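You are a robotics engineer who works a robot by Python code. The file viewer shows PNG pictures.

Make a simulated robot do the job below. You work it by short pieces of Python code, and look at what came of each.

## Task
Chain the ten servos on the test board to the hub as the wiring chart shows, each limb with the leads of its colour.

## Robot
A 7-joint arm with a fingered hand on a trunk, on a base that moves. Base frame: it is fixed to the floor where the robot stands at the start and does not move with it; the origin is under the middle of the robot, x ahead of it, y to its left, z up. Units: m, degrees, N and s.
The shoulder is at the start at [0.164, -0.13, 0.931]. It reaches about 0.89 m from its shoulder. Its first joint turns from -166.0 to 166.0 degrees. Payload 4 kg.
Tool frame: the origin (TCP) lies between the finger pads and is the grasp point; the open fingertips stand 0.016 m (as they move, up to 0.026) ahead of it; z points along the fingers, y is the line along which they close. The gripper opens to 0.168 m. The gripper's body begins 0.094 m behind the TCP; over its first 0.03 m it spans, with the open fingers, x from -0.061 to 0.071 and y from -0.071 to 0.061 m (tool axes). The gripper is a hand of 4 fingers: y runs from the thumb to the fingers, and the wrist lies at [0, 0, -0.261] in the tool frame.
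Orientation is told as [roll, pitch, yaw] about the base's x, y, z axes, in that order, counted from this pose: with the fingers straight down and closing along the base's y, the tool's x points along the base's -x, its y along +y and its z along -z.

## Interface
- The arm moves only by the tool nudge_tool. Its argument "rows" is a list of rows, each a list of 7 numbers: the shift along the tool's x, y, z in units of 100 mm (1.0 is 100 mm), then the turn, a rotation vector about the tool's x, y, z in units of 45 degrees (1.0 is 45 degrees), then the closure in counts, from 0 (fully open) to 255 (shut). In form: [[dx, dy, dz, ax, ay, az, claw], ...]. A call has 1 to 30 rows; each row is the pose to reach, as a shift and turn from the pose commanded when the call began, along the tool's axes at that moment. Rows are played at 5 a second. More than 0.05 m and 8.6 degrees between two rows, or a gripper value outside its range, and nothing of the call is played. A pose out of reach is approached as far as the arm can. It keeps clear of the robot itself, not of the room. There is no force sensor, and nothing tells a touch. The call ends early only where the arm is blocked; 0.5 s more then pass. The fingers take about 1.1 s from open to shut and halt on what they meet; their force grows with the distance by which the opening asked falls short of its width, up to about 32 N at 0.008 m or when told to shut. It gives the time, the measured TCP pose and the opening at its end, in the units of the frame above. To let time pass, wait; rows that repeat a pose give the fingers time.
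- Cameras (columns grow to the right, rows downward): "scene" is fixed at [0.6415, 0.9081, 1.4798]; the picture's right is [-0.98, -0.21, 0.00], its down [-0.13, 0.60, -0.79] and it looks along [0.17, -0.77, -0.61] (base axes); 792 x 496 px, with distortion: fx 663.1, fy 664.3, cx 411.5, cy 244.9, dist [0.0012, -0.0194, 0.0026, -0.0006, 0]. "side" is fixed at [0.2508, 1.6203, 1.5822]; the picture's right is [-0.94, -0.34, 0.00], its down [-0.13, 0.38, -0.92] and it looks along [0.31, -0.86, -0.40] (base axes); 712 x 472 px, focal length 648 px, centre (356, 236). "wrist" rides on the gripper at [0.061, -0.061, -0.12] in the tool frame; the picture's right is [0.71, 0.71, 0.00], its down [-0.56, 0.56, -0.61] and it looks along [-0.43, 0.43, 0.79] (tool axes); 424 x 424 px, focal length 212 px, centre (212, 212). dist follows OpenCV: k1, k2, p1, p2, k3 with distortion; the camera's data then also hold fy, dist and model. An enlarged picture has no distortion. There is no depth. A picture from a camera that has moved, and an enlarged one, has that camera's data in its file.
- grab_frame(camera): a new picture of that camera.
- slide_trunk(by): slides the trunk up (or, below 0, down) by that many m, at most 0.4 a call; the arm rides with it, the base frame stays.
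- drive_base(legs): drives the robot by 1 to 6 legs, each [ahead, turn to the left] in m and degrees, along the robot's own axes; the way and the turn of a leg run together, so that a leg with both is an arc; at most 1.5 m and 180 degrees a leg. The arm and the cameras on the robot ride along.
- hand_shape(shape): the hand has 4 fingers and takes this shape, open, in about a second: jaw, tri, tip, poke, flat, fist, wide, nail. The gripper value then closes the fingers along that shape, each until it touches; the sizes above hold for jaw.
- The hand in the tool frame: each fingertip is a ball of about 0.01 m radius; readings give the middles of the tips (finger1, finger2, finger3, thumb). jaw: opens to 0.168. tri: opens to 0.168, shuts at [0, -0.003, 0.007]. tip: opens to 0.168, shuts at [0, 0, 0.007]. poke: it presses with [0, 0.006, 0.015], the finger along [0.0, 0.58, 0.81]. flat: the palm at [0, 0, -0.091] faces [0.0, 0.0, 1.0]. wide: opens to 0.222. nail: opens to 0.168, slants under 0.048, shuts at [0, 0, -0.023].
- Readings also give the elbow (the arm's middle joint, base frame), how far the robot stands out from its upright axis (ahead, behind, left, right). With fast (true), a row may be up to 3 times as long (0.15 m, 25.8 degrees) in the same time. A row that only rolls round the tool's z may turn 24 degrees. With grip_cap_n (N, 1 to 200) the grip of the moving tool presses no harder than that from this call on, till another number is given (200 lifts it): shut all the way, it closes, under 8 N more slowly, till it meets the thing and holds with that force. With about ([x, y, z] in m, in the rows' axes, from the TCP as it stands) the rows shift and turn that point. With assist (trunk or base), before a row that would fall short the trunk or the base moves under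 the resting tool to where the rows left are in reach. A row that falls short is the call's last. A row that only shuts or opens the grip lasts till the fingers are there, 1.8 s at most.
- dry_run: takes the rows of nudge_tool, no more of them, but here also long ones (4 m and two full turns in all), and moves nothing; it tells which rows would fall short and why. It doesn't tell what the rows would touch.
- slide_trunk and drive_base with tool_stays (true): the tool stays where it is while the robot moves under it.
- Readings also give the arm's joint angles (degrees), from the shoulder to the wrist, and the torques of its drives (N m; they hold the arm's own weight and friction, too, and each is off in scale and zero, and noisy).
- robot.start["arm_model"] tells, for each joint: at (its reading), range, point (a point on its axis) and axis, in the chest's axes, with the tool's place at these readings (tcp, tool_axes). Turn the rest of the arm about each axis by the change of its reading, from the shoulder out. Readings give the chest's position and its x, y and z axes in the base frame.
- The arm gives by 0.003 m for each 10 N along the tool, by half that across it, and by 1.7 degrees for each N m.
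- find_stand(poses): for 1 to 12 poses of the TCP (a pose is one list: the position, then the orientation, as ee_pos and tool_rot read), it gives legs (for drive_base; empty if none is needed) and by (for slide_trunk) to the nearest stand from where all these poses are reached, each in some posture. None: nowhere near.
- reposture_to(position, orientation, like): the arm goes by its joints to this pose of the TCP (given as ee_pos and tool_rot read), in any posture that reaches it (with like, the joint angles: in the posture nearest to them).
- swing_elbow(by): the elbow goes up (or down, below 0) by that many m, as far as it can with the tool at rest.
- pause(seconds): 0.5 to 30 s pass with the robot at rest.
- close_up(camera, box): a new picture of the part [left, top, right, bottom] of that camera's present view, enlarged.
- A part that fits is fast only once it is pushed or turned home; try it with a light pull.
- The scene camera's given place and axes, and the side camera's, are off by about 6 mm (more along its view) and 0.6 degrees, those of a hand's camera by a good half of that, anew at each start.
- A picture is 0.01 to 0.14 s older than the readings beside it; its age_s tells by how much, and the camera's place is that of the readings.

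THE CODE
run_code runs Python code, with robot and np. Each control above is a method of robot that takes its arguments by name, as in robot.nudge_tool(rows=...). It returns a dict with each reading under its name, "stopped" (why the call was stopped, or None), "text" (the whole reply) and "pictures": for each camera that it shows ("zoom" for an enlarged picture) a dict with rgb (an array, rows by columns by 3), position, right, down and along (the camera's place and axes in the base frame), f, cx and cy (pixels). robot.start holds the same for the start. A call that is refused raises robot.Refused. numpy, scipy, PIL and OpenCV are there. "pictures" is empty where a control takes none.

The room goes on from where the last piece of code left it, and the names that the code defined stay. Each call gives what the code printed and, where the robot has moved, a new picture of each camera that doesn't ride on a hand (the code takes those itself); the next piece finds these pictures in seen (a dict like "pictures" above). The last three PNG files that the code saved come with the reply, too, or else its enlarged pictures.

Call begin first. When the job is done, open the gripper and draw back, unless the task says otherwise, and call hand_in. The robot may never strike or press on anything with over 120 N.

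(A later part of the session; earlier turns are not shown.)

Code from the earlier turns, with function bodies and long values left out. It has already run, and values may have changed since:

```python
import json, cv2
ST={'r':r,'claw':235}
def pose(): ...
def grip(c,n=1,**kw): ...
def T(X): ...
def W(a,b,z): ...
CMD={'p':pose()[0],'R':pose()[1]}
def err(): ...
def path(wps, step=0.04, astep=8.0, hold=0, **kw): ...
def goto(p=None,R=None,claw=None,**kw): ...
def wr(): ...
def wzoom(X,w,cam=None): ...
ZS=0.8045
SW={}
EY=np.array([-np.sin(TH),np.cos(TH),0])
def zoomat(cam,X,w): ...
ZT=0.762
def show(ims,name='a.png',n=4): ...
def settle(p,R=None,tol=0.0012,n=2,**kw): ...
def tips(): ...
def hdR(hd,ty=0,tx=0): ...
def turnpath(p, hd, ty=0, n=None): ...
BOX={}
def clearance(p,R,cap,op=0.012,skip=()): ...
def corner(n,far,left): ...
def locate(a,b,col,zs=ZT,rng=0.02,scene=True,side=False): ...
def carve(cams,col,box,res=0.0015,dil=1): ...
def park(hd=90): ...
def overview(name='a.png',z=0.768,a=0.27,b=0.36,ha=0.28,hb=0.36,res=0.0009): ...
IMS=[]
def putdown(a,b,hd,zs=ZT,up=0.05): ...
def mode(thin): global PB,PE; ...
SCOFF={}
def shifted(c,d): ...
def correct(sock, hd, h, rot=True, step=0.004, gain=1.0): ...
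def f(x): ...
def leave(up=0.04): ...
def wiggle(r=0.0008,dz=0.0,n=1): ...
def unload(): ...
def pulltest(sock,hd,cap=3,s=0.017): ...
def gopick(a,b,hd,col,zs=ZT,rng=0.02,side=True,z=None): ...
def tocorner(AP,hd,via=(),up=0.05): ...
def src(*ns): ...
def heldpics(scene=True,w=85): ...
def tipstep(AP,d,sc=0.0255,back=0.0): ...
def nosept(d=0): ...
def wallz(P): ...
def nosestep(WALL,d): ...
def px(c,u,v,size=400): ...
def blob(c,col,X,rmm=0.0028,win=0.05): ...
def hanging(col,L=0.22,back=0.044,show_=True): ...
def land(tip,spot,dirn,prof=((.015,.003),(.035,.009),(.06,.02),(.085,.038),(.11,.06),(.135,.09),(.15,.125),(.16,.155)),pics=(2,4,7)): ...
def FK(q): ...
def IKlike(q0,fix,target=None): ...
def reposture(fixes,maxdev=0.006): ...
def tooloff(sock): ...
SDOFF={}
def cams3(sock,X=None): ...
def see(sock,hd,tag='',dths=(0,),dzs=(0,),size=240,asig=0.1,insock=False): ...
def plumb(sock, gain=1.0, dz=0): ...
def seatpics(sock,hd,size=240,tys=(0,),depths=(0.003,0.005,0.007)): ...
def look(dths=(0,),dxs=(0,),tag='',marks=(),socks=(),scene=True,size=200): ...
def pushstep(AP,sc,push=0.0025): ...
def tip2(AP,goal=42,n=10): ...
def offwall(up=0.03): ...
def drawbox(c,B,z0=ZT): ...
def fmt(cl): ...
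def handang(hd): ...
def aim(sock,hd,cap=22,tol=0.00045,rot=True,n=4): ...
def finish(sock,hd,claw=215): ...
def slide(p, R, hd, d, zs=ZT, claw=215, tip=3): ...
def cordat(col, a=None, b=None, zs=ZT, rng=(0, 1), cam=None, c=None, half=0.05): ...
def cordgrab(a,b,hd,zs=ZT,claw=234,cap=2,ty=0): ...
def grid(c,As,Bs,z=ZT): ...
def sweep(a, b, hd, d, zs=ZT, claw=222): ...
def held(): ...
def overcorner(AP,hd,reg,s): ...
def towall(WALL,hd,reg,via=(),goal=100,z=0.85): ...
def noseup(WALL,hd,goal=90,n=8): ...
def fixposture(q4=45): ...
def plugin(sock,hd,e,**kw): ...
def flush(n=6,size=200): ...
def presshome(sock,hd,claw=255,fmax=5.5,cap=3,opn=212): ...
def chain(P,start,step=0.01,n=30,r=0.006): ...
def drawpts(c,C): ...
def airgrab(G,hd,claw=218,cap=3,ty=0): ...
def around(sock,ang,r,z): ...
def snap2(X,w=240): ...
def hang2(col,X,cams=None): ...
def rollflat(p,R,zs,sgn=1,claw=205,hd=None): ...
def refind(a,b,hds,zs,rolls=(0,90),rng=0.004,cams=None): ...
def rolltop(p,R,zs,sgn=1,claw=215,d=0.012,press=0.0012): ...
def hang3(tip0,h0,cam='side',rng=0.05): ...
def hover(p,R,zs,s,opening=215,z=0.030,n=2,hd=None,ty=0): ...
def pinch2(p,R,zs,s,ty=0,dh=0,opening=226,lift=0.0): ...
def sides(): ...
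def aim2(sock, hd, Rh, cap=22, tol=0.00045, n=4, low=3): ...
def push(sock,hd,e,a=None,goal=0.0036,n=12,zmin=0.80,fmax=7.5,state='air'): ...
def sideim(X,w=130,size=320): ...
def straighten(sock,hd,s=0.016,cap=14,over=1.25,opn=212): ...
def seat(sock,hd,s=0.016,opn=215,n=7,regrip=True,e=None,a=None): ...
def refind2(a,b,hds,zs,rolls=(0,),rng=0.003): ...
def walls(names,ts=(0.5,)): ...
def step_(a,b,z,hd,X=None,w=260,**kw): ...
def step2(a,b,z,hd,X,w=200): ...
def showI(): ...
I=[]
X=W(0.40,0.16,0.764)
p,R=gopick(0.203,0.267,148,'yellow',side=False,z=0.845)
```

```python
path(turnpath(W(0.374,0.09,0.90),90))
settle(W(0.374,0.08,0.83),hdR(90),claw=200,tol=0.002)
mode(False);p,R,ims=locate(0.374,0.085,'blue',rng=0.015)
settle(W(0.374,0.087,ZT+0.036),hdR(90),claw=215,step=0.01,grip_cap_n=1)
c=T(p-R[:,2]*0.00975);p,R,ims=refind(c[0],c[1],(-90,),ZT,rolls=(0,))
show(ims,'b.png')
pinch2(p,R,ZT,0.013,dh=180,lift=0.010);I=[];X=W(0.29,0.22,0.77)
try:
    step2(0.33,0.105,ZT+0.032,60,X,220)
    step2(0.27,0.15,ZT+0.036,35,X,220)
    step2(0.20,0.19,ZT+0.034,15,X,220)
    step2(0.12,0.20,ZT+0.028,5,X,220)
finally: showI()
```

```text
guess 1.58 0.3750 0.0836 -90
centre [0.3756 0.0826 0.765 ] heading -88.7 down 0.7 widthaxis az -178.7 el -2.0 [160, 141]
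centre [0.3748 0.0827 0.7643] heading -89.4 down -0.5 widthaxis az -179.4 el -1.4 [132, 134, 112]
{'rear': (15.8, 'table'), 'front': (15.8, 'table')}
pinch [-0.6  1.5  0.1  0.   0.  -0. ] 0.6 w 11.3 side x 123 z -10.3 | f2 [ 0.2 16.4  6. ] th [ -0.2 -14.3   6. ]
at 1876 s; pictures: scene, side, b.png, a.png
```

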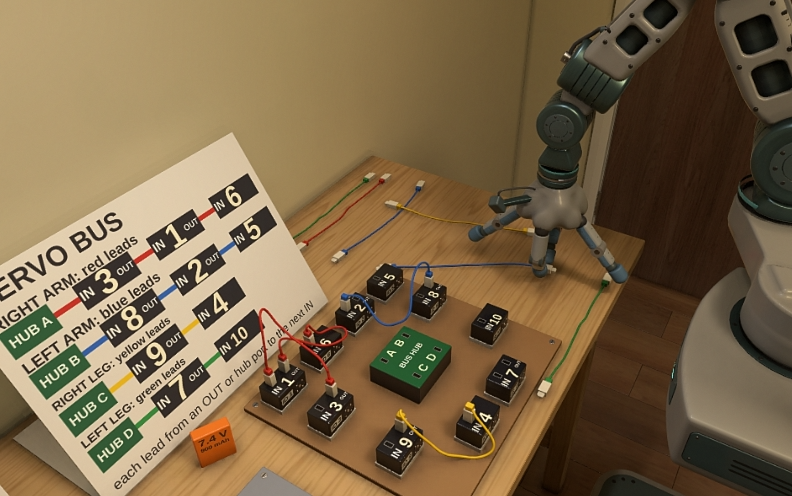

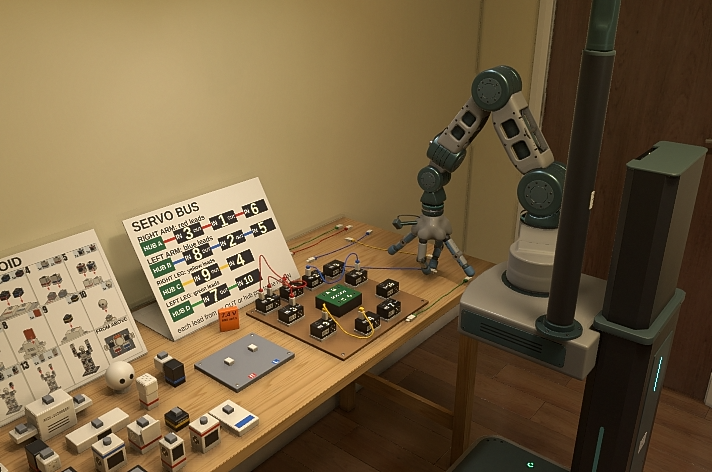

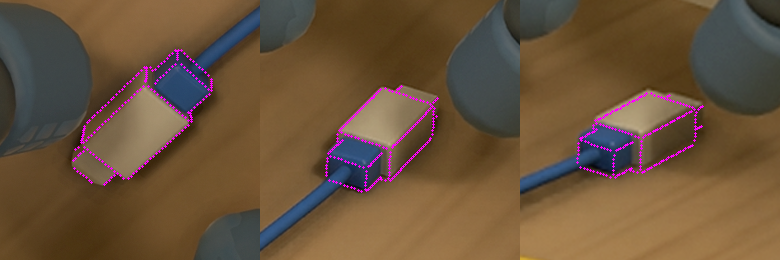

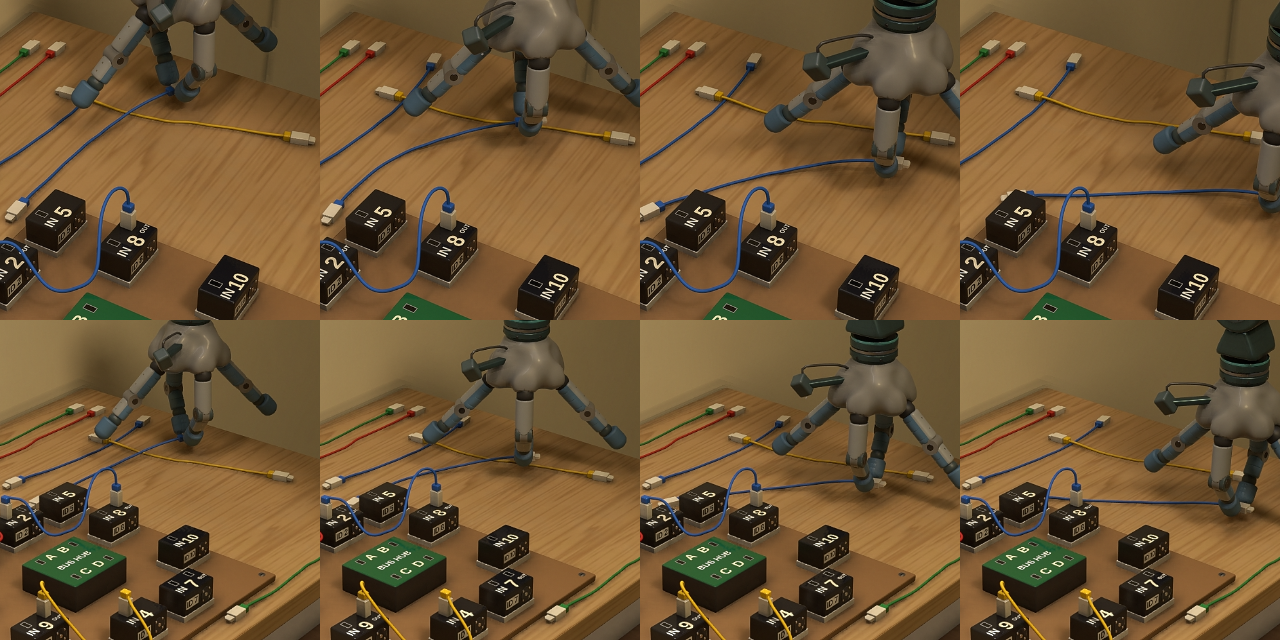

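```python
I=[]
step2(0.085,0.165,ZT+0.030,10,X,220)
step2(0.07,0.19,ZT+0.030,5,X,220)
putdown(0.075,0.235,-5)
path(turnpath(W(0.08,0.235,0.86),90));path(turnpath(W(0.083,0.235,0.84),175),hold=1);I.append(snap2(X,300))
showI()
mode(False);p,R,ims=locate(0.073,0.235,'blue',rng=0.015);show(ims,'b.png');print(ST['r']['joint angles'])
```

```text
guess 1.52 0.0696 0.2344 174
centre [0.0697 0.235  0.7636] heading 174.6 down 0.9 widthaxis az 84.6 el 1.9 [132, 153]
[70.9, -84.9, 13.2, 134.3, 0.0, 32.6, -70.8]
at 1889 s; pictures: scene, side, a.png, b.png
```

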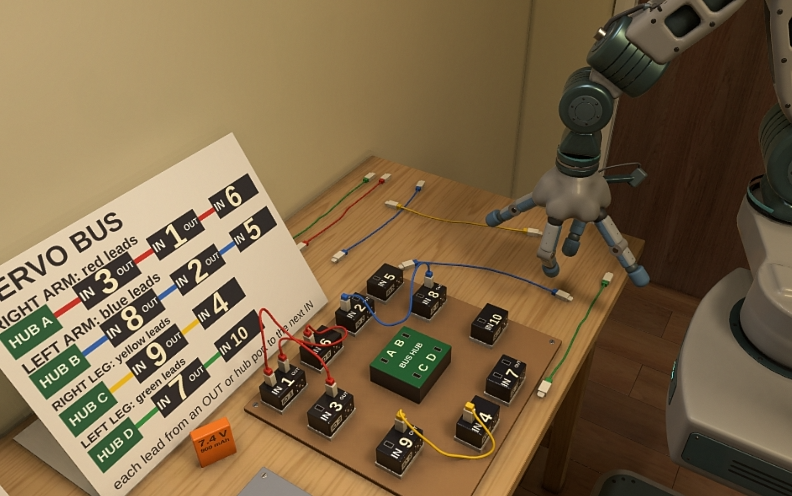

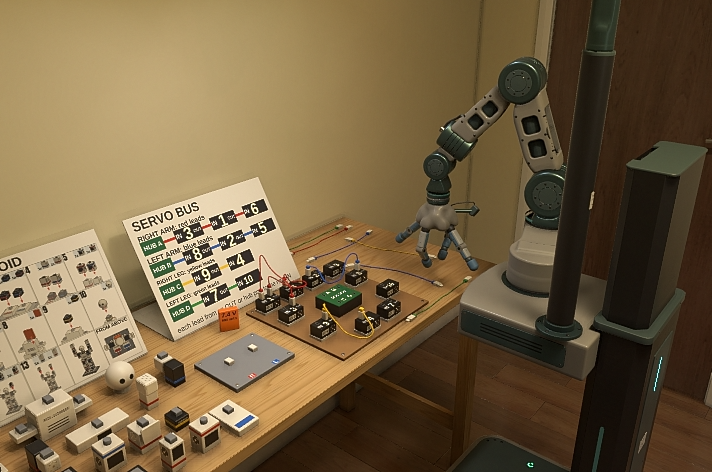

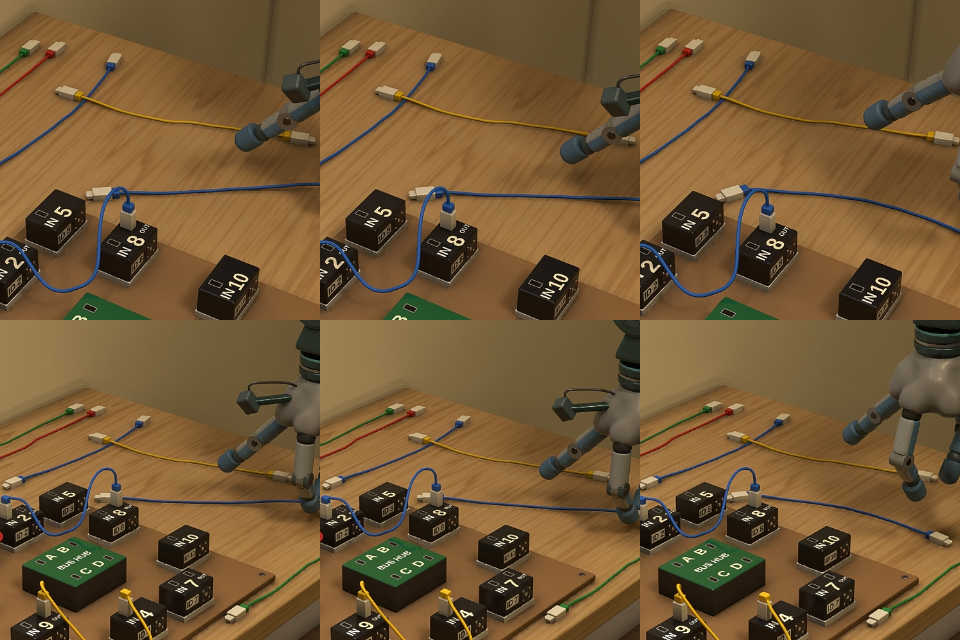

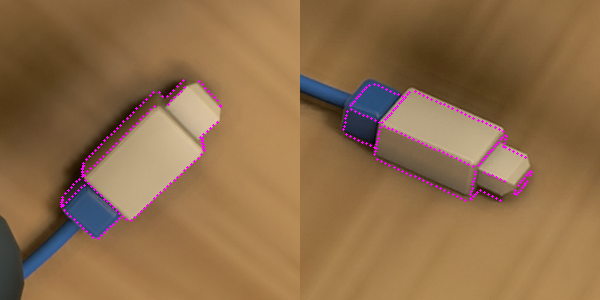

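```python
s=0.015
pinch2(p,R,ZT,s,lift=0.012);I=[];X=W(0.2,0.32,0.79)
AP=corner('s10',0,1);hd=138
try:
    step2(0.07,0.28,0.82,168,X,220)
    step2(0.085,0.35,0.836,150,X,220)
    IMS.clear();overcorner(AP,hd,'10i',s);I.append(snap2(X,300))
finally: show([i[0] for i in I]+[i[1] for i in I],'b.png',n=len(I))
try: tip2(AP)
finally: flush(8)
```

```text
{'rear': (15.8, 'table'), 'front': (15.8, 'table')}
pinch [ 0.2 -0.4  1.7 -0.  -0.1  0.2] -0.5 w 12.2 side x 121 z -10.4 | f2 [-0.1 15.3  6. ] th [  0.1 -15.4   5.6]
over piv -3 s 14.6 off 7.6 lean -0 tw 1 y 0.3 [93, 118, 105] w 12.3  apex [-11.4   0.  -18.9]
push 18 piv 4 s 15.3 off 6.4 lean -1 tw 0 y 0.6 [93, 107, 104] w 12.4  apex [ -4.2   0.3 -19. ]
push 18 piv 11 s 15.7 off 5.0 lean -0 tw -4 y 0.8 [90, 113, 121] w 12.4  apex [ -4.   -0.1 -18.8]
push 18 piv 13 s 16.1 off 3.5 lean 0 tw -7 y 0.8 [80, 105, 110] w 11.4  apex [ -3.9  -0.3 -18.4]
push 26 piv 32 s 15.9 off 2.9 lean 0 tw -4 y 0.6 [96, 93, 103] w 10.8  apex [ -3.4   0.3 -24.1]
push 26 piv 47 s 15.7 off 2.8 lean 0 tw -4 y 0.6 [99, 91, 77] w 10.8  apex [ -3.2   0.4 -24.7]
push 26 piv 56 s 15.6 off 1.7 lean 1 tw -3 y 0.6 [81, 104, 52] w 10.7  apex [ -3.4  -0.5 -26. ]
push 26 piv 69 s 15.7 off 0.4 lean -1 tw -4 y 0.6 [84, 85, 61] w 10.7  apex [ -3.5   0.  -26.2]
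at 1914 s; pictures: scene, side, b.png, a.png
```

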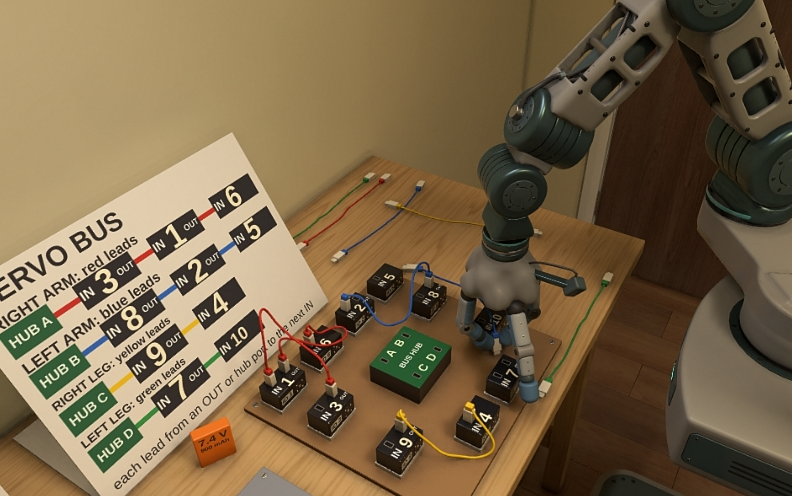

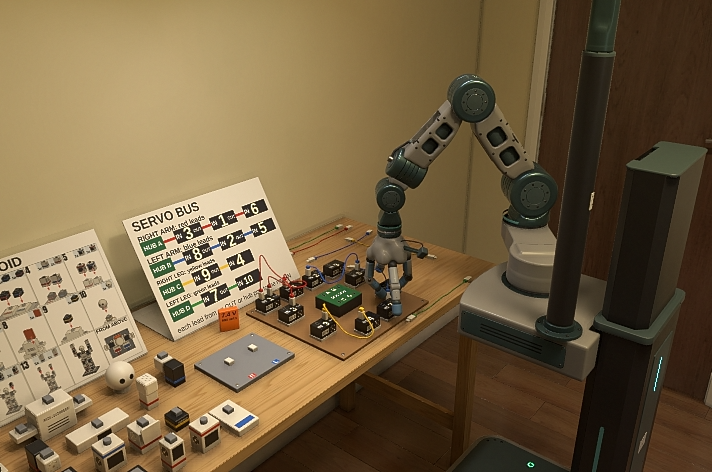

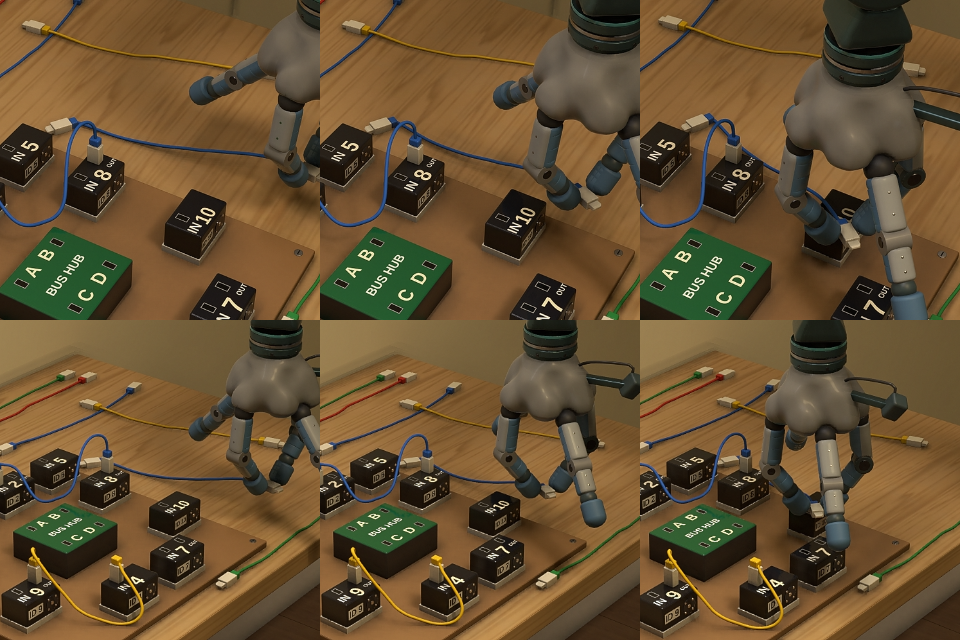

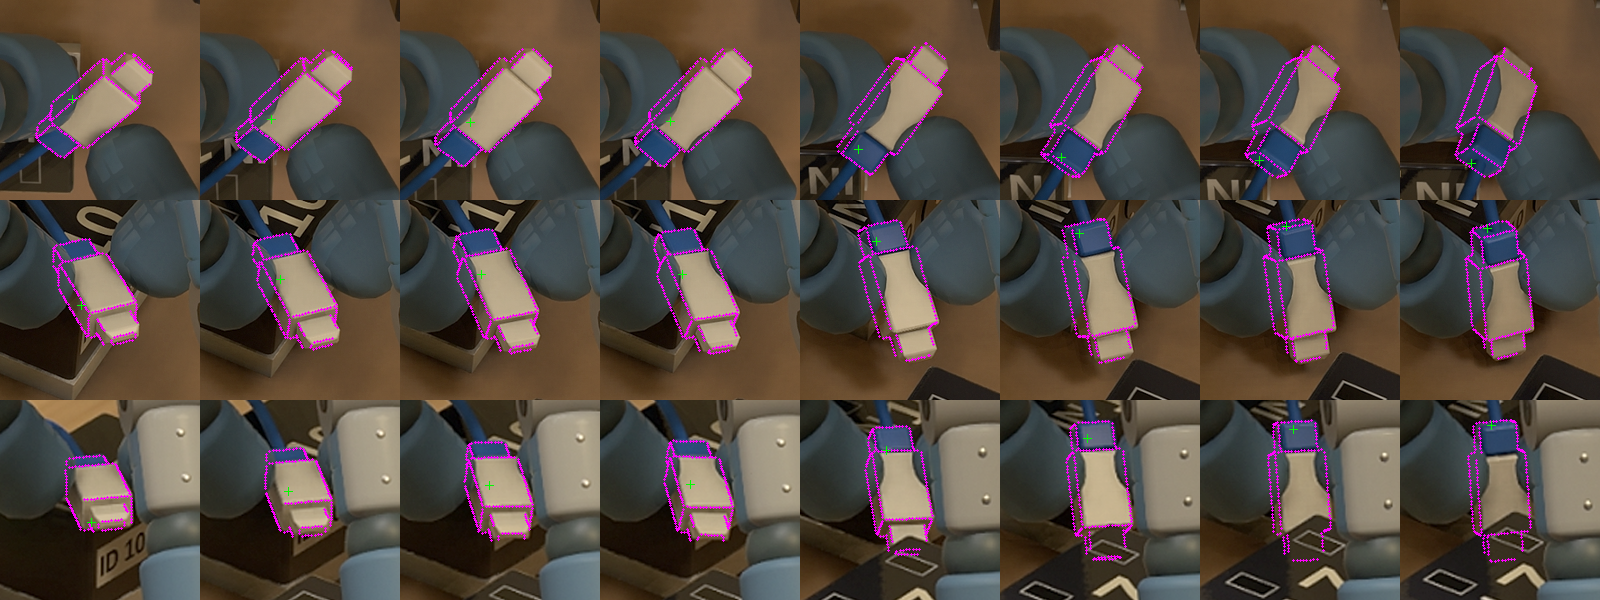

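```python
leave(0.04)
WALL=W(0.131,BOX['s10'][2],ZS);hd=90
try: towall(WALL,hd,'10i',via=((W(0.12,0.35,0.852),110),),goal=103)
finally: flush(8)
```

```text
carried piv 43 s 16.1 off 0.9 lean -0 tw -4 y 0.6 [76, 74, 98] w 10.8  
wall piv 43 s 16.0 off 0.5 lean -0 tw -5 y 0.7 [79, 58, 96] w 10.8  
down piv 45 s 15.7 off -0.2 lean 1 tw -4 y 0.9 [80, 81, 62] w 10.8  
nose piv 59 s 15.8 off 0.7 lean 1 tw -5 y 0.8 [72, 59, 70] w 10.8  
     wall [12.8  2.  19.5] nose [12.3 -0.4 22.8]
nose piv 76 s 15.7 off 1.1 lean -0 tw -3 y 0.9 [56, 75, 58] w 10.8  
     wall [ 6.6  1.4 23.4] nose [ 6.2 -1.1 25.6]
nose piv 90 s 15.9 off 1.4 lean -3 tw -0 y 0.7 [40, 73, 52] w 10.8  
     wall [-0.4  1.1 22.5] nose [ 0.8 -1.9 26.6]
nose piv 99 s 16.6 off 1.7 lean -6 tw 1 y 0.8 [36, 61, 50] w 10.8  
     wall [-4.1  0.5 23.6] nose [-3.  -3.1 27. ]
nose piv 100 s 16.8 off 1.9 lean -6 tw 1 y 0.8 [37, 67, 55] w 10.8  
     wall [-4.2  0.6 23.6] nose [-3.6 -3.3 27.1]
after piv 96 s 15.5 off 1.8 lean -3 tw 1 y 0.7 [50, 73, 77] w 10.8
at 1928 s; pictures: scene, side, a.png
```

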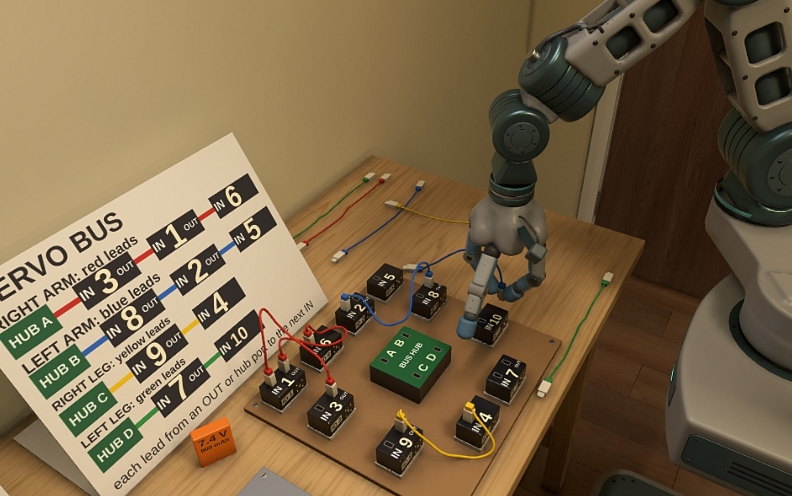

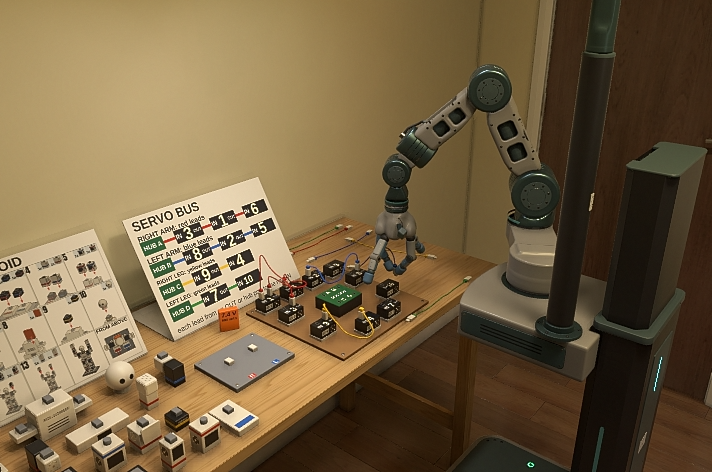

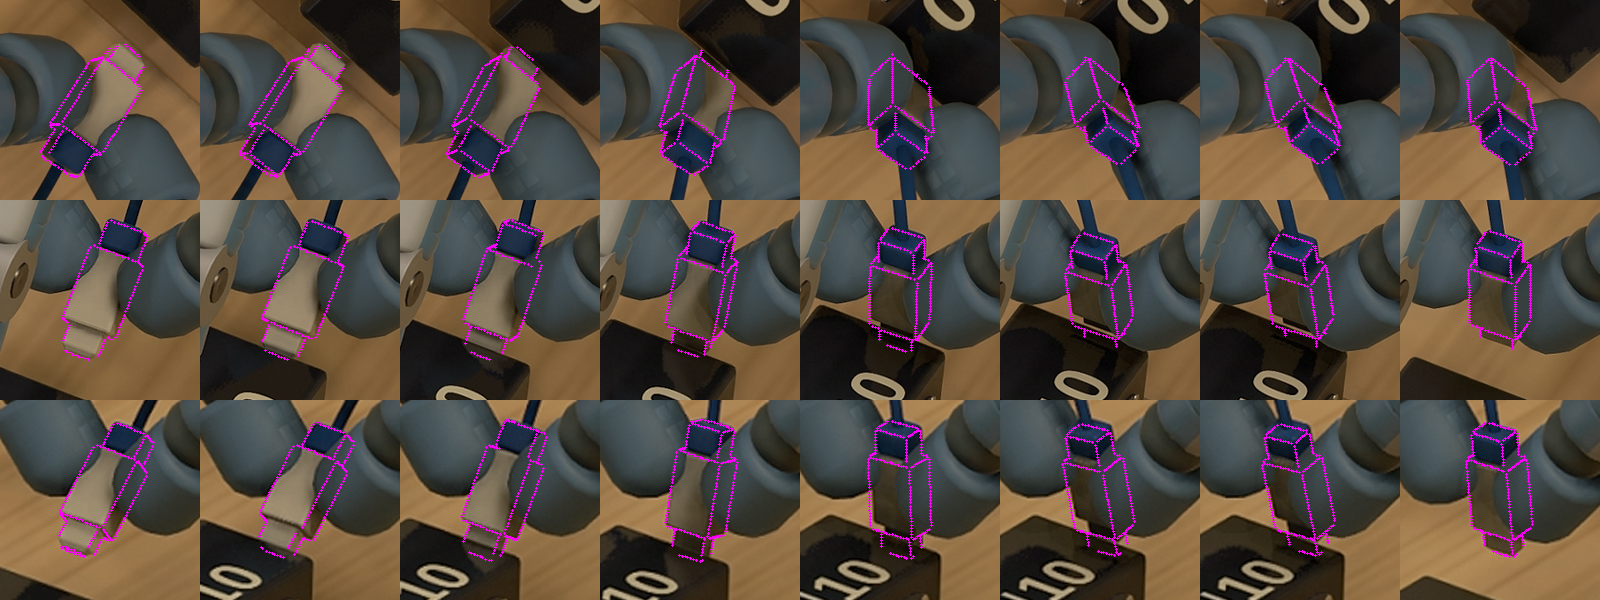

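```python
grip(255,3,grip_cap_n=8);I=[]
for w_ in [(0.15,0.32,0.89),(0.23,0.30,0.96),(0.30,0.30,1.01),(0.31,0.30,1.04)]:
    goto(W(*w_),step=0.012,hold=1);held()
    I+=snap2(W(0.28,0.28,0.85),330)[:1]
robot.pause(seconds=1.5)
print(ST['r']['joint angles'],ST['r']['grip_width'],np.round(err(),1))
show(I,'b.png')
tip,h=hanging('blue',back=0.045)
```

```text
[40.7, -51.1, 25.8, 70.0, -2.3, 84.4, 13.0] 0.0115 [ 0.2 -0.1  0.2  0.2  0.2  0. ]
boot [0.3445 0.2812 0.8501] [0.0001 0.0003 0.0003] [np.float64(3.7), np.float64(3.8), np.float64(3.7)]
hang tip [0.3456 0.281  0.8189] rel tool [-20.  36. 221.] thin axis heading 51 [101, 86]
at 1941 s; pictures: scene, side, b.png, a.png
```

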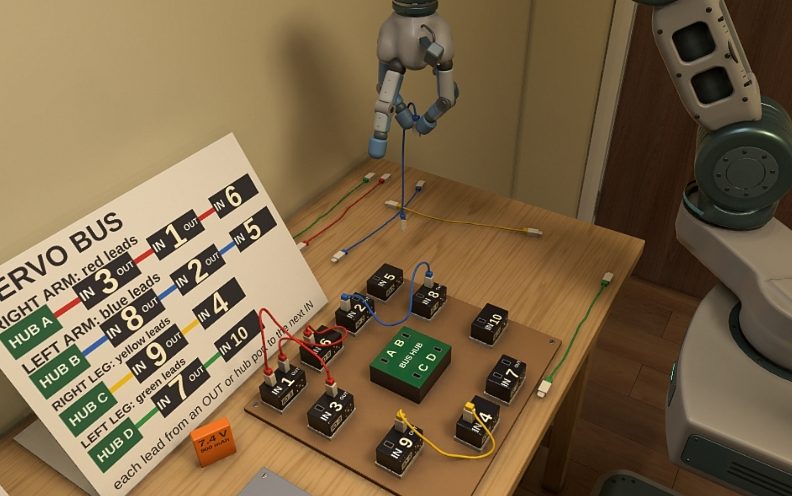

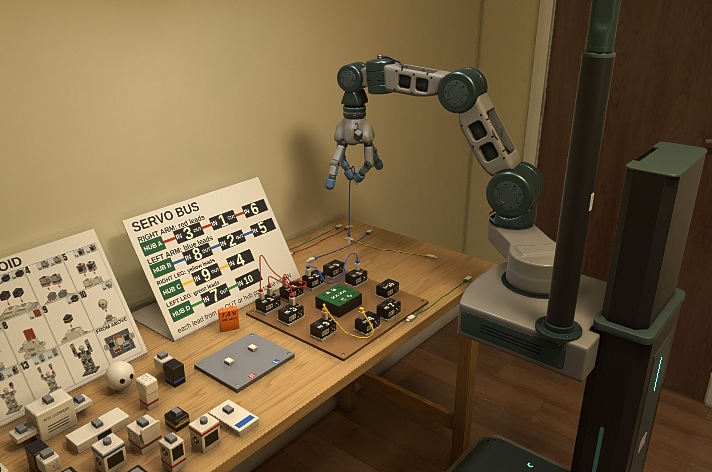

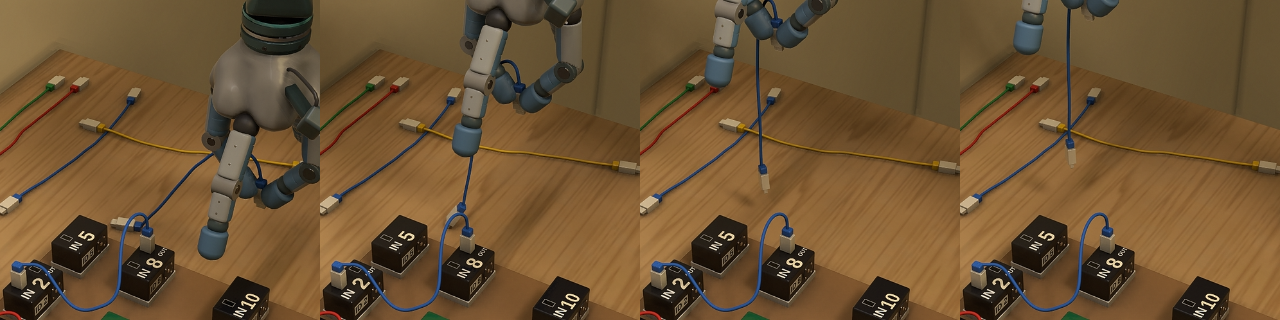

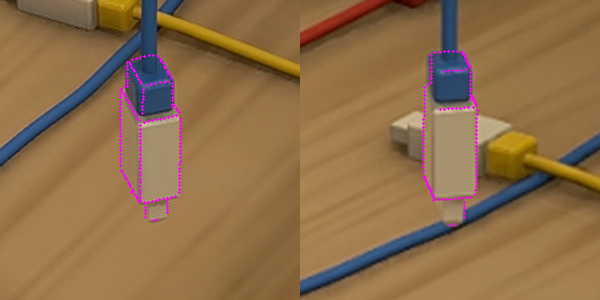

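```python
spot=W(0.345,0.195,ZT)
I=land(tip,spot,68,prof=((.015,.003),(.035,.009),(.06,.02),(.085,.038)),pics=(1,3));held()
print(T(pose()[0]));X=W(0.34,0.33,0.82)
goto(W(0.338,0.34,0.925),step=0.012);I.append(snap2(X,300)[0])
goto(W(0.33,0.385,0.905),step=0.012,hold=1);I.append(snap2(X,300)[0]);held()
show([cv2.resize(i,(320,320)) for i in I]);print(ST['r']['joint angles'])
for ty in (0,3,6,9):
  for cap in (3,25):
    Rg=hdR(90,ty);P=SW['2o']+[0,0,0.0155+0.002]-Rg@[0,0,0.005]
    print(ty,cap,fmt(clearance(P,Rg,cap)))
```

```text
[0.3407 0.2926 0.9436]
[36.2, -55.8, 38.5, 77.0, -0.5, 64.6, 20.4]
0 3 {'rear': (18.3, 's5'), 'pinch': (7.0, 's2'), 'front': (-15.0, 'plug6i')}
0 25 {'rear': (8.2, 's5'), 'pinch': (7.0, 's2'), 'front': (-1.2, 'plug6i')}
3 3 {'rear': (13.5, 's5'), 'pinch': (7.0, 's2'), 'front': (-9.3, 'plug6i')}
3 25 {'rear': (3.2, 's5'), 'pinch': (7.0, 's2'), 'front': (-0.9, 'plug6i')}
6 3 {'rear': (9.0, 's5'), 'pinch': (7.0, 's2'), 'front': (-3.7, 'plug6i')}
6 25 {'rear': (-1.7, 's5'), 'pinch': (7.0, 's2'), 'front': (-0.3, 'plug6i')}
9 3 {'rear': (5.0, 's5'), 'pinch': (7.0, 's2'), 'front': (1.9, 'plug6i')}
9 25 {'rear': (-6.7, 's5'), 'pinch': (7.0, 's2'), 'front': (1.6, 'plug6i')}
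at 1954 s; pictures: scene, side, a.png
```

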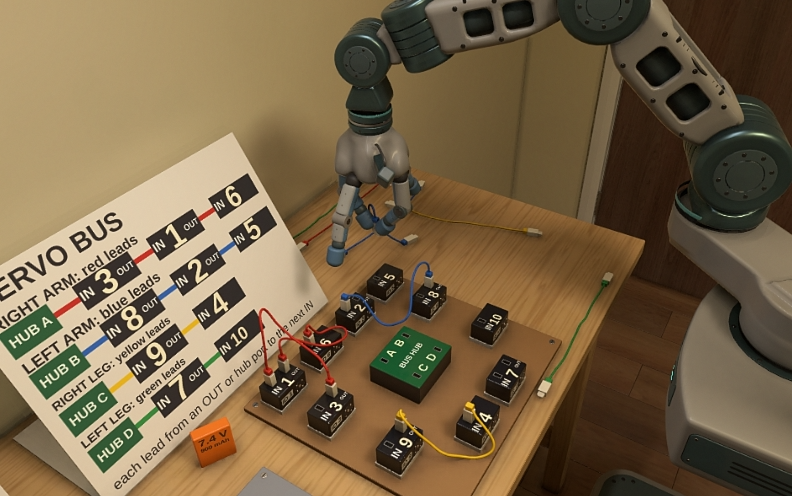

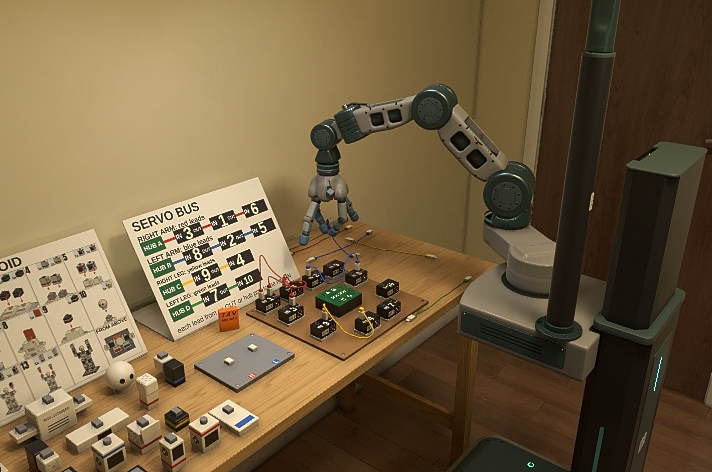

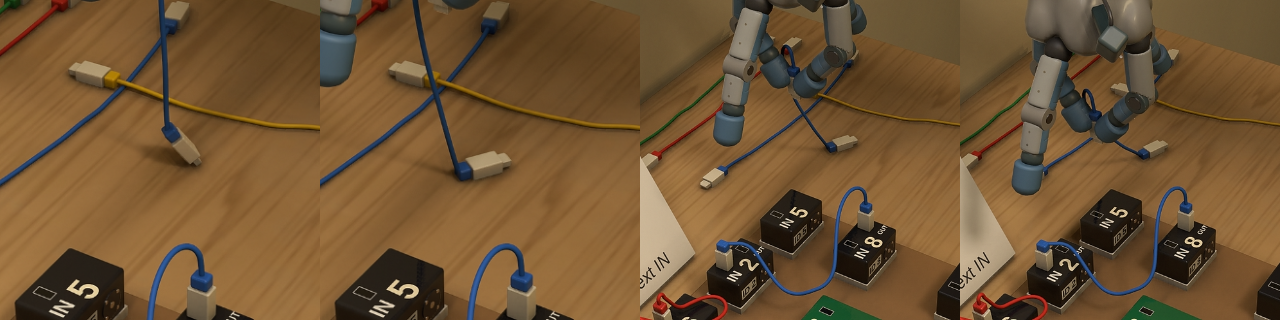

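```python
sock,hd='2o',90
grip(255,4,grip_cap_n=12)
goto(W(0.325,0.43,0.885),step=0.012)
settle(SW[sock]+[0,0,0.062],hdR(hd,3.5),step=0.01);held()
IMS.clear();e,a=see(sock,hd,dths=(0,-8,8));flush(1,260)
show(snap2(W(0.32,0.48,0.83),200)+[cv2.resize(wr()['rgb'],(320,320))],'b.png');print(sides())
```

```text
tip [-3.1 -2.6 35.9] ang [ 2.8 -1.2  2.1] | piv 95 s 14.1 off 1.6 [38, 69, 62] errz -0.6 w 10.6 
front [97.  5.] rear [-107.    1.]
at 1957 s; pictures: scene, side, a.png, b.png
```

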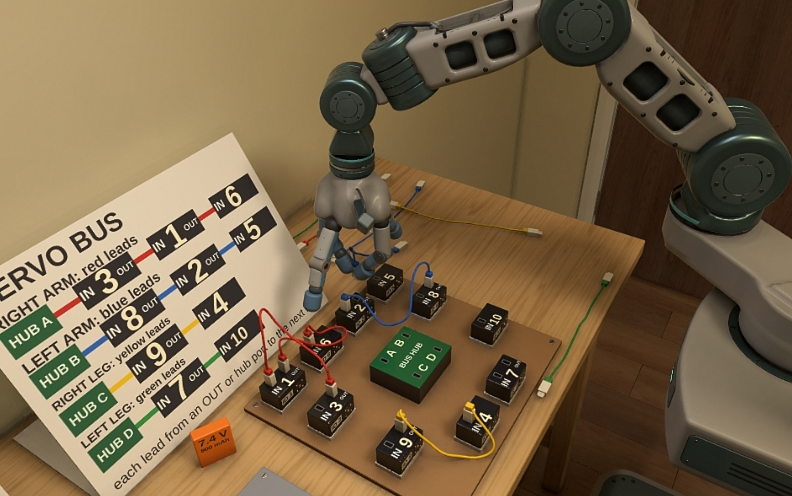

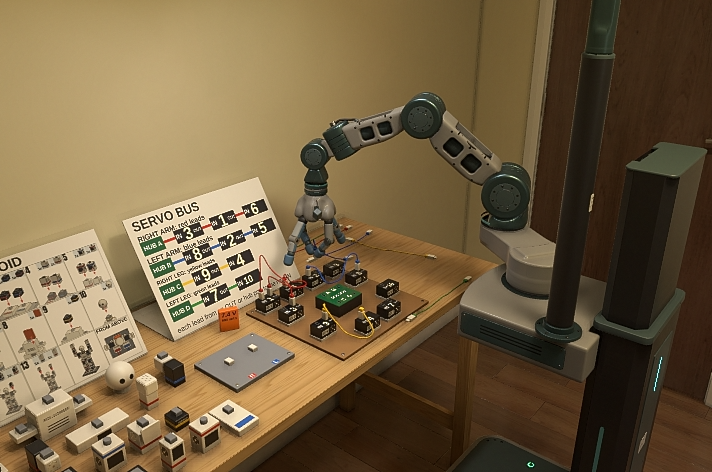

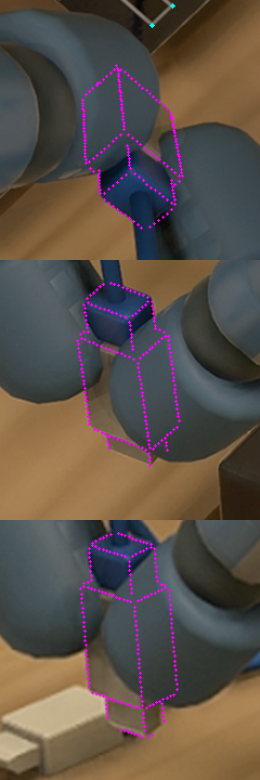

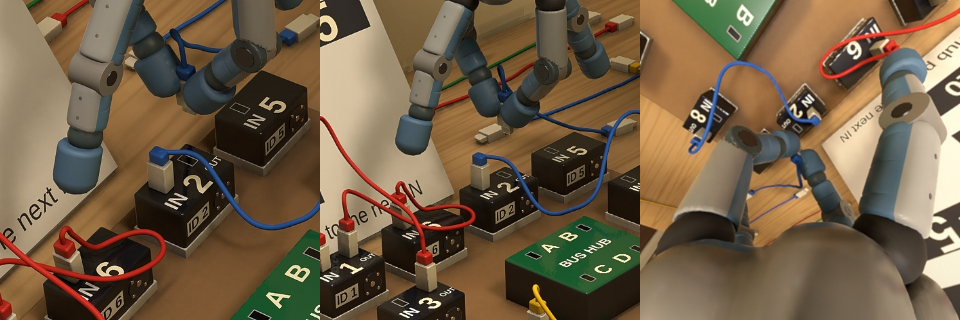

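```python
X=W(0.30,0.45,0.82);cs=cams3('2o');cams=[shifted(wzoom(X,200),ST['dw']),shifted(zoomat('scene',X,160),SCOFF.get('2o',np.zeros(3))),shifted(zoomat('side',X,120),SDOFF.get('2o',np.zeros(3)))]
P=carve(cams[1:],'blue',(0.23,0.34,0.41,0.49,0.772,0.845),res=0.001,dil=0)
P=carve(cams,'blue',(0.23,0.34,0.41,0.49,0.772,0.845),res=0.001,dil=1.5)
C=chain(P,np.array([0.324,0.475,0.834]),step=0.008,n=14,r=0.004);print(np.round(C,3))
show([drawpts(c,C) for c in cams],n=3)
```

```text
[[0.324 0.475 0.834]
 [0.317 0.48  0.837]]
at 1957 s; pictures: a.png
```

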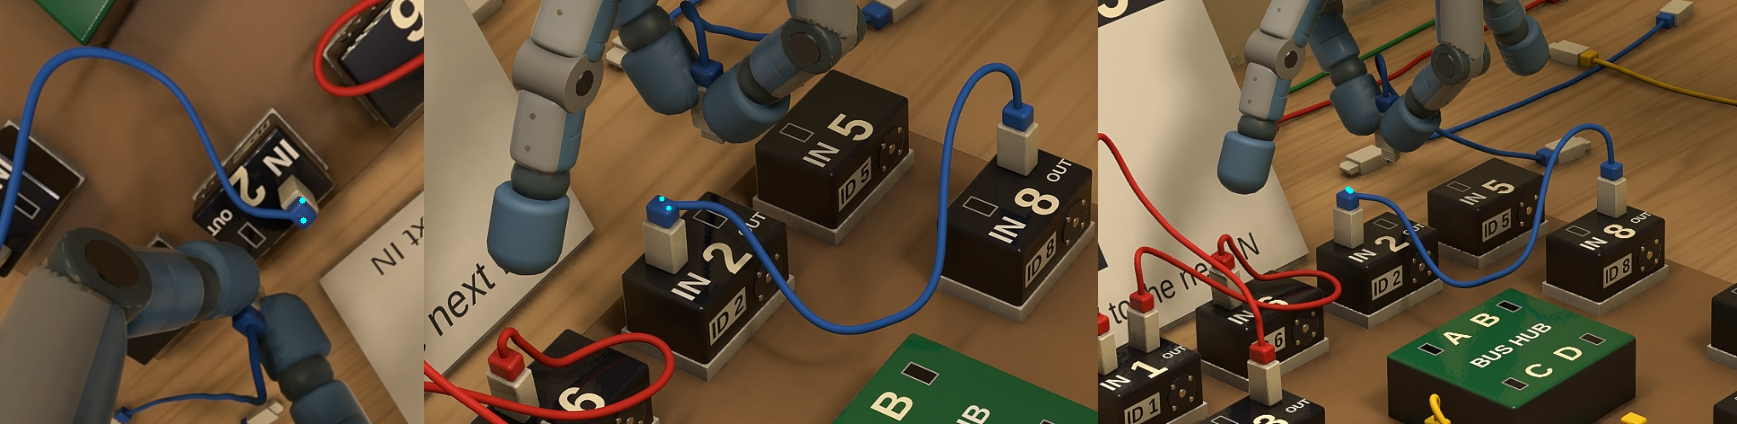

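```python
grip(255,5,grip_cap_n=22);e,a=see(sock,hd,'firm',dths=(0,-4,4),size=200);print(sides())
correct(sock,hd,0.034,rot=True);e,a=see(sock,hd,'rot',size=200);print('hand',handang(hd))
goto(CMD['p']-EY*0.013,step=0.006);goto(CMD['p']-[0,0,e[2]-0.007],step=0.005,hold=1);print(np.round(err(),1))
I=[snap2(W(0.32,0.49,0.82),190)]
goto(CMD['p']+EY*0.012,step=0.003,hold=1);print(np.round(err(),1));I.append(snap2(W(0.32,0.49,0.82),190))
e,a=see(sock,hd,'7mm',dths=(0,-4,4),size=200);print(sides())
show([i[0] for i in I]+[i[1] for i in I],'b.png',n=4);flush(3)
```

```text
firm tip [-3.2 -2.4 36.4] ang [ 2.5 -1.1  2.4] | piv 94 s 13.6 off 1.5 [39, 62, 59] errz -0.5 w 10.5 
front [97.  5.] rear [-102.    3.]
rot tip [ 0.1 -0.  33.8] ang [-0.3 -0.4  0.2] | piv 95 s 13.2 off 1.3 [36, 62, 52] errz -0.3 w 10.5 
hand [-2.4  4.6 -2.5]
[ 0.6  0.7 -0.4  0.1 -0.5  0.2]
[ 0.8  0.3 -0.5 -0.  -0.4  0.3]
7mm tip [ 1.4 -1.2  7.5] ang [-1.3 -1.8 -1.4] | piv 96 s 12.8 off 1.3 [32, 53, 62] errz -0.5 w 10.5 
front [97.  5.] rear [-98.   5.]
at 1963 s; pictures: scene, side, b.png, a.png
```

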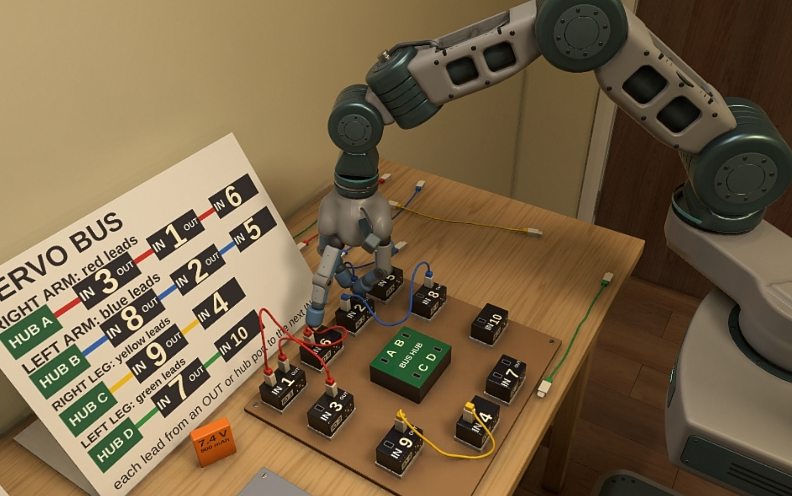

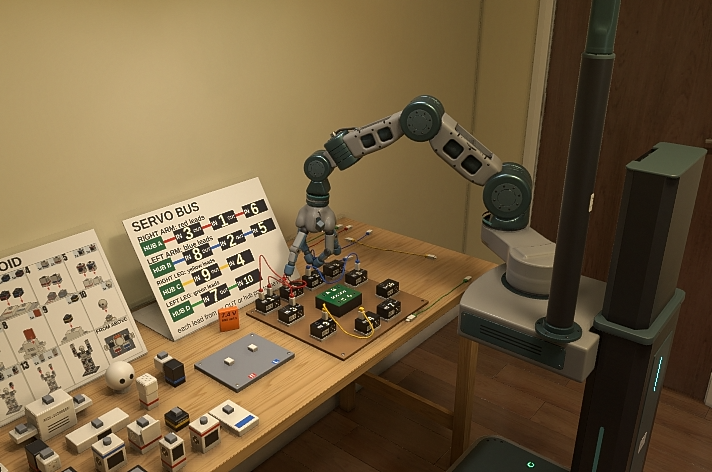

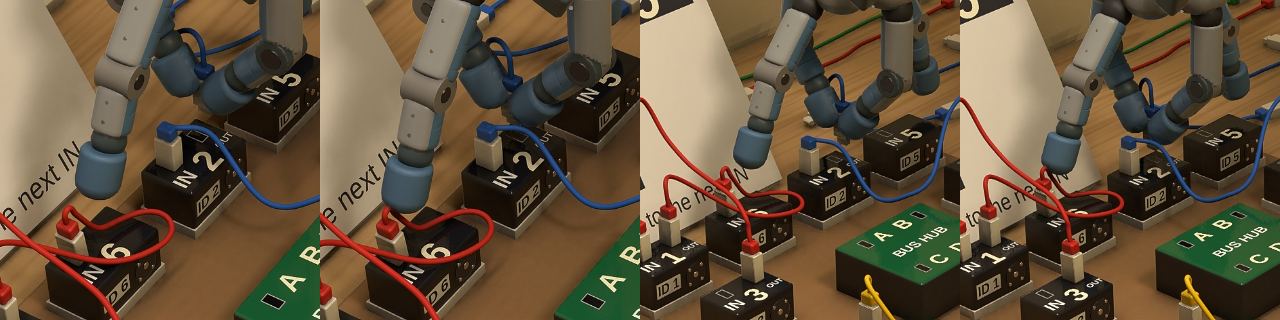

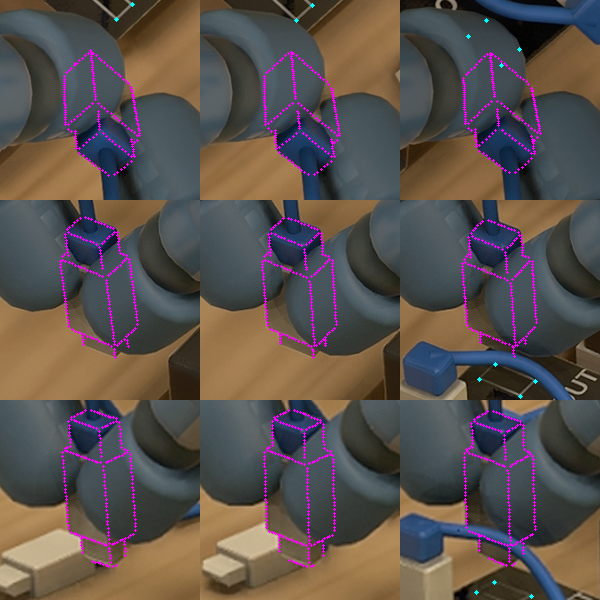

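```python
def centre2(sock,hd,n=4,tol=0.00045,h=0.0018):
    for i in range(n):
        correct(sock,hd,h,rot=False,gain=0.8);e,a=see(sock,hd,'ctr',asig=0.04,dzs=(0,0.0015),size=200)
        if np.abs(e[:2]).max()<tol and e[2]<0.003: break
    print('hand',handang(hd),'clear at 4 mm deep',fmt(clearance(CMD['p']-[0,0,e[2]+0.004],CMD['R'],25)),sides(),np.round(err(),1))
    return e,a
e,a=centre2(sock,hd);flush(3,300)
show(snap2(W(0.324,0.555,0.83),110),'b.png')
```

```text
ctr tip [0.8 0.6 2.5] ang [-1.2 -1.8 -1.2] | piv 96 s 12.7 off 1.4 [35, 47, 51] errz 0.7 w 10.5 
ctr tip [-0.3  0.4  1.8] ang [-1.1 -1.5 -1.4] | piv 96 s 12.7 off 1.2 [33, 47, 63] errz 0.2 w 10.5 
hand [-2.4  4.6 -2.5] clear at 4 mm deep {'rear': (-1.1, 's5'), 'pinch': (4.4, 's2'), 'front': (-2.4, 'plug6i')} front [97.  5.] rear [-98.   5.] [ 1.1  0.5  0.2 -0.1 -0.1  0.3]
at 1965 s; pictures: scene, side, a.png, b.png
```

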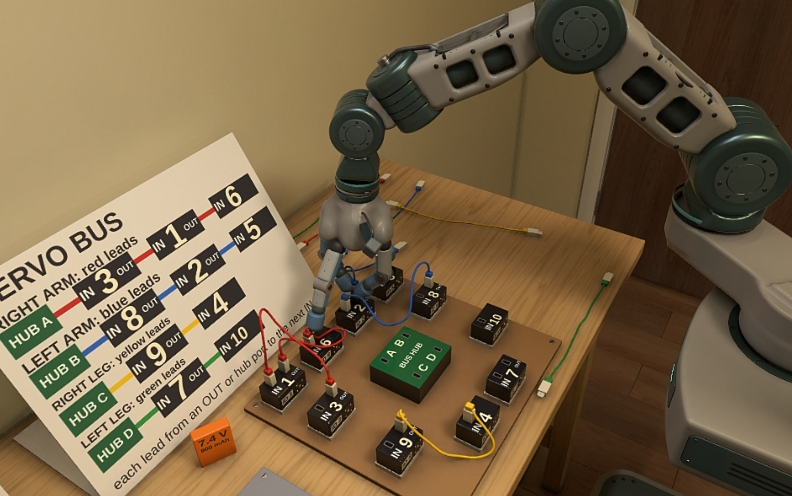

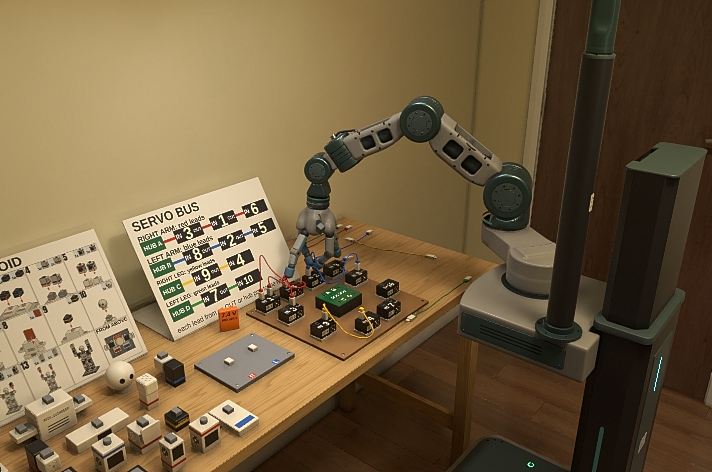

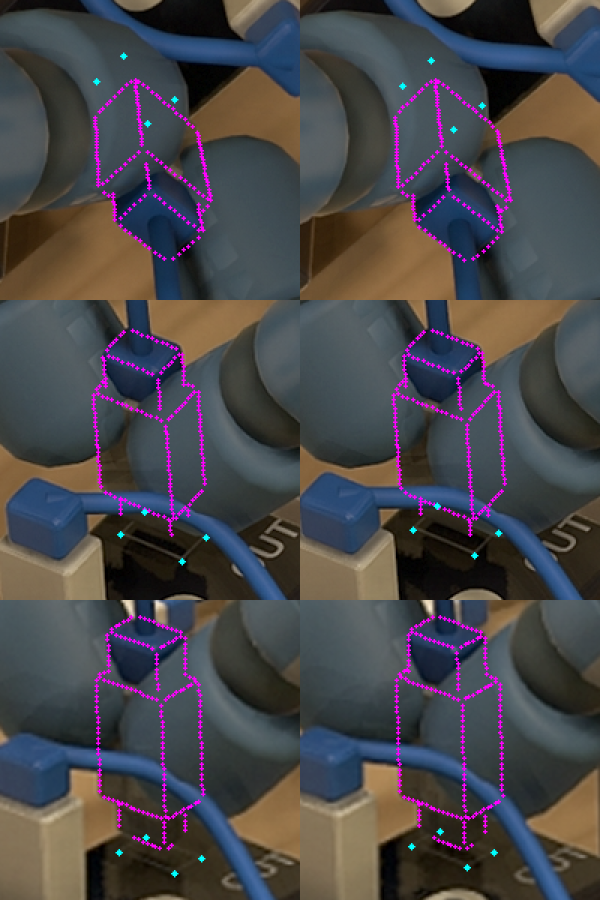

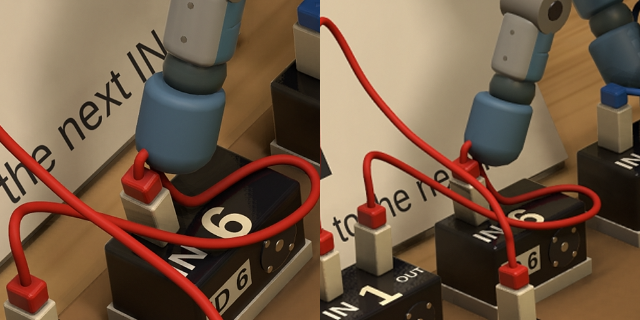

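```python
print(tips());X=pose()[0]-[0,0,0.01]
def bright(im,g=0.6): return (255*(im/255.)**g).astype(np.uint8)
show([bright(cv2.resize(i,(480,480))) for i in (wzoom(X,75)['rgb'],zoomat('scene',X,100)['rgb'][:,147:645],zoomat('side',X,70)['rgb'][:,120:592])],n=3)
```

```text
w 10.5 side x 97 z 4.8 | f2 [-0.3  9.   3.4] th [  0.  -10.    3.8]
at 1965 s; pictures: a.png
```

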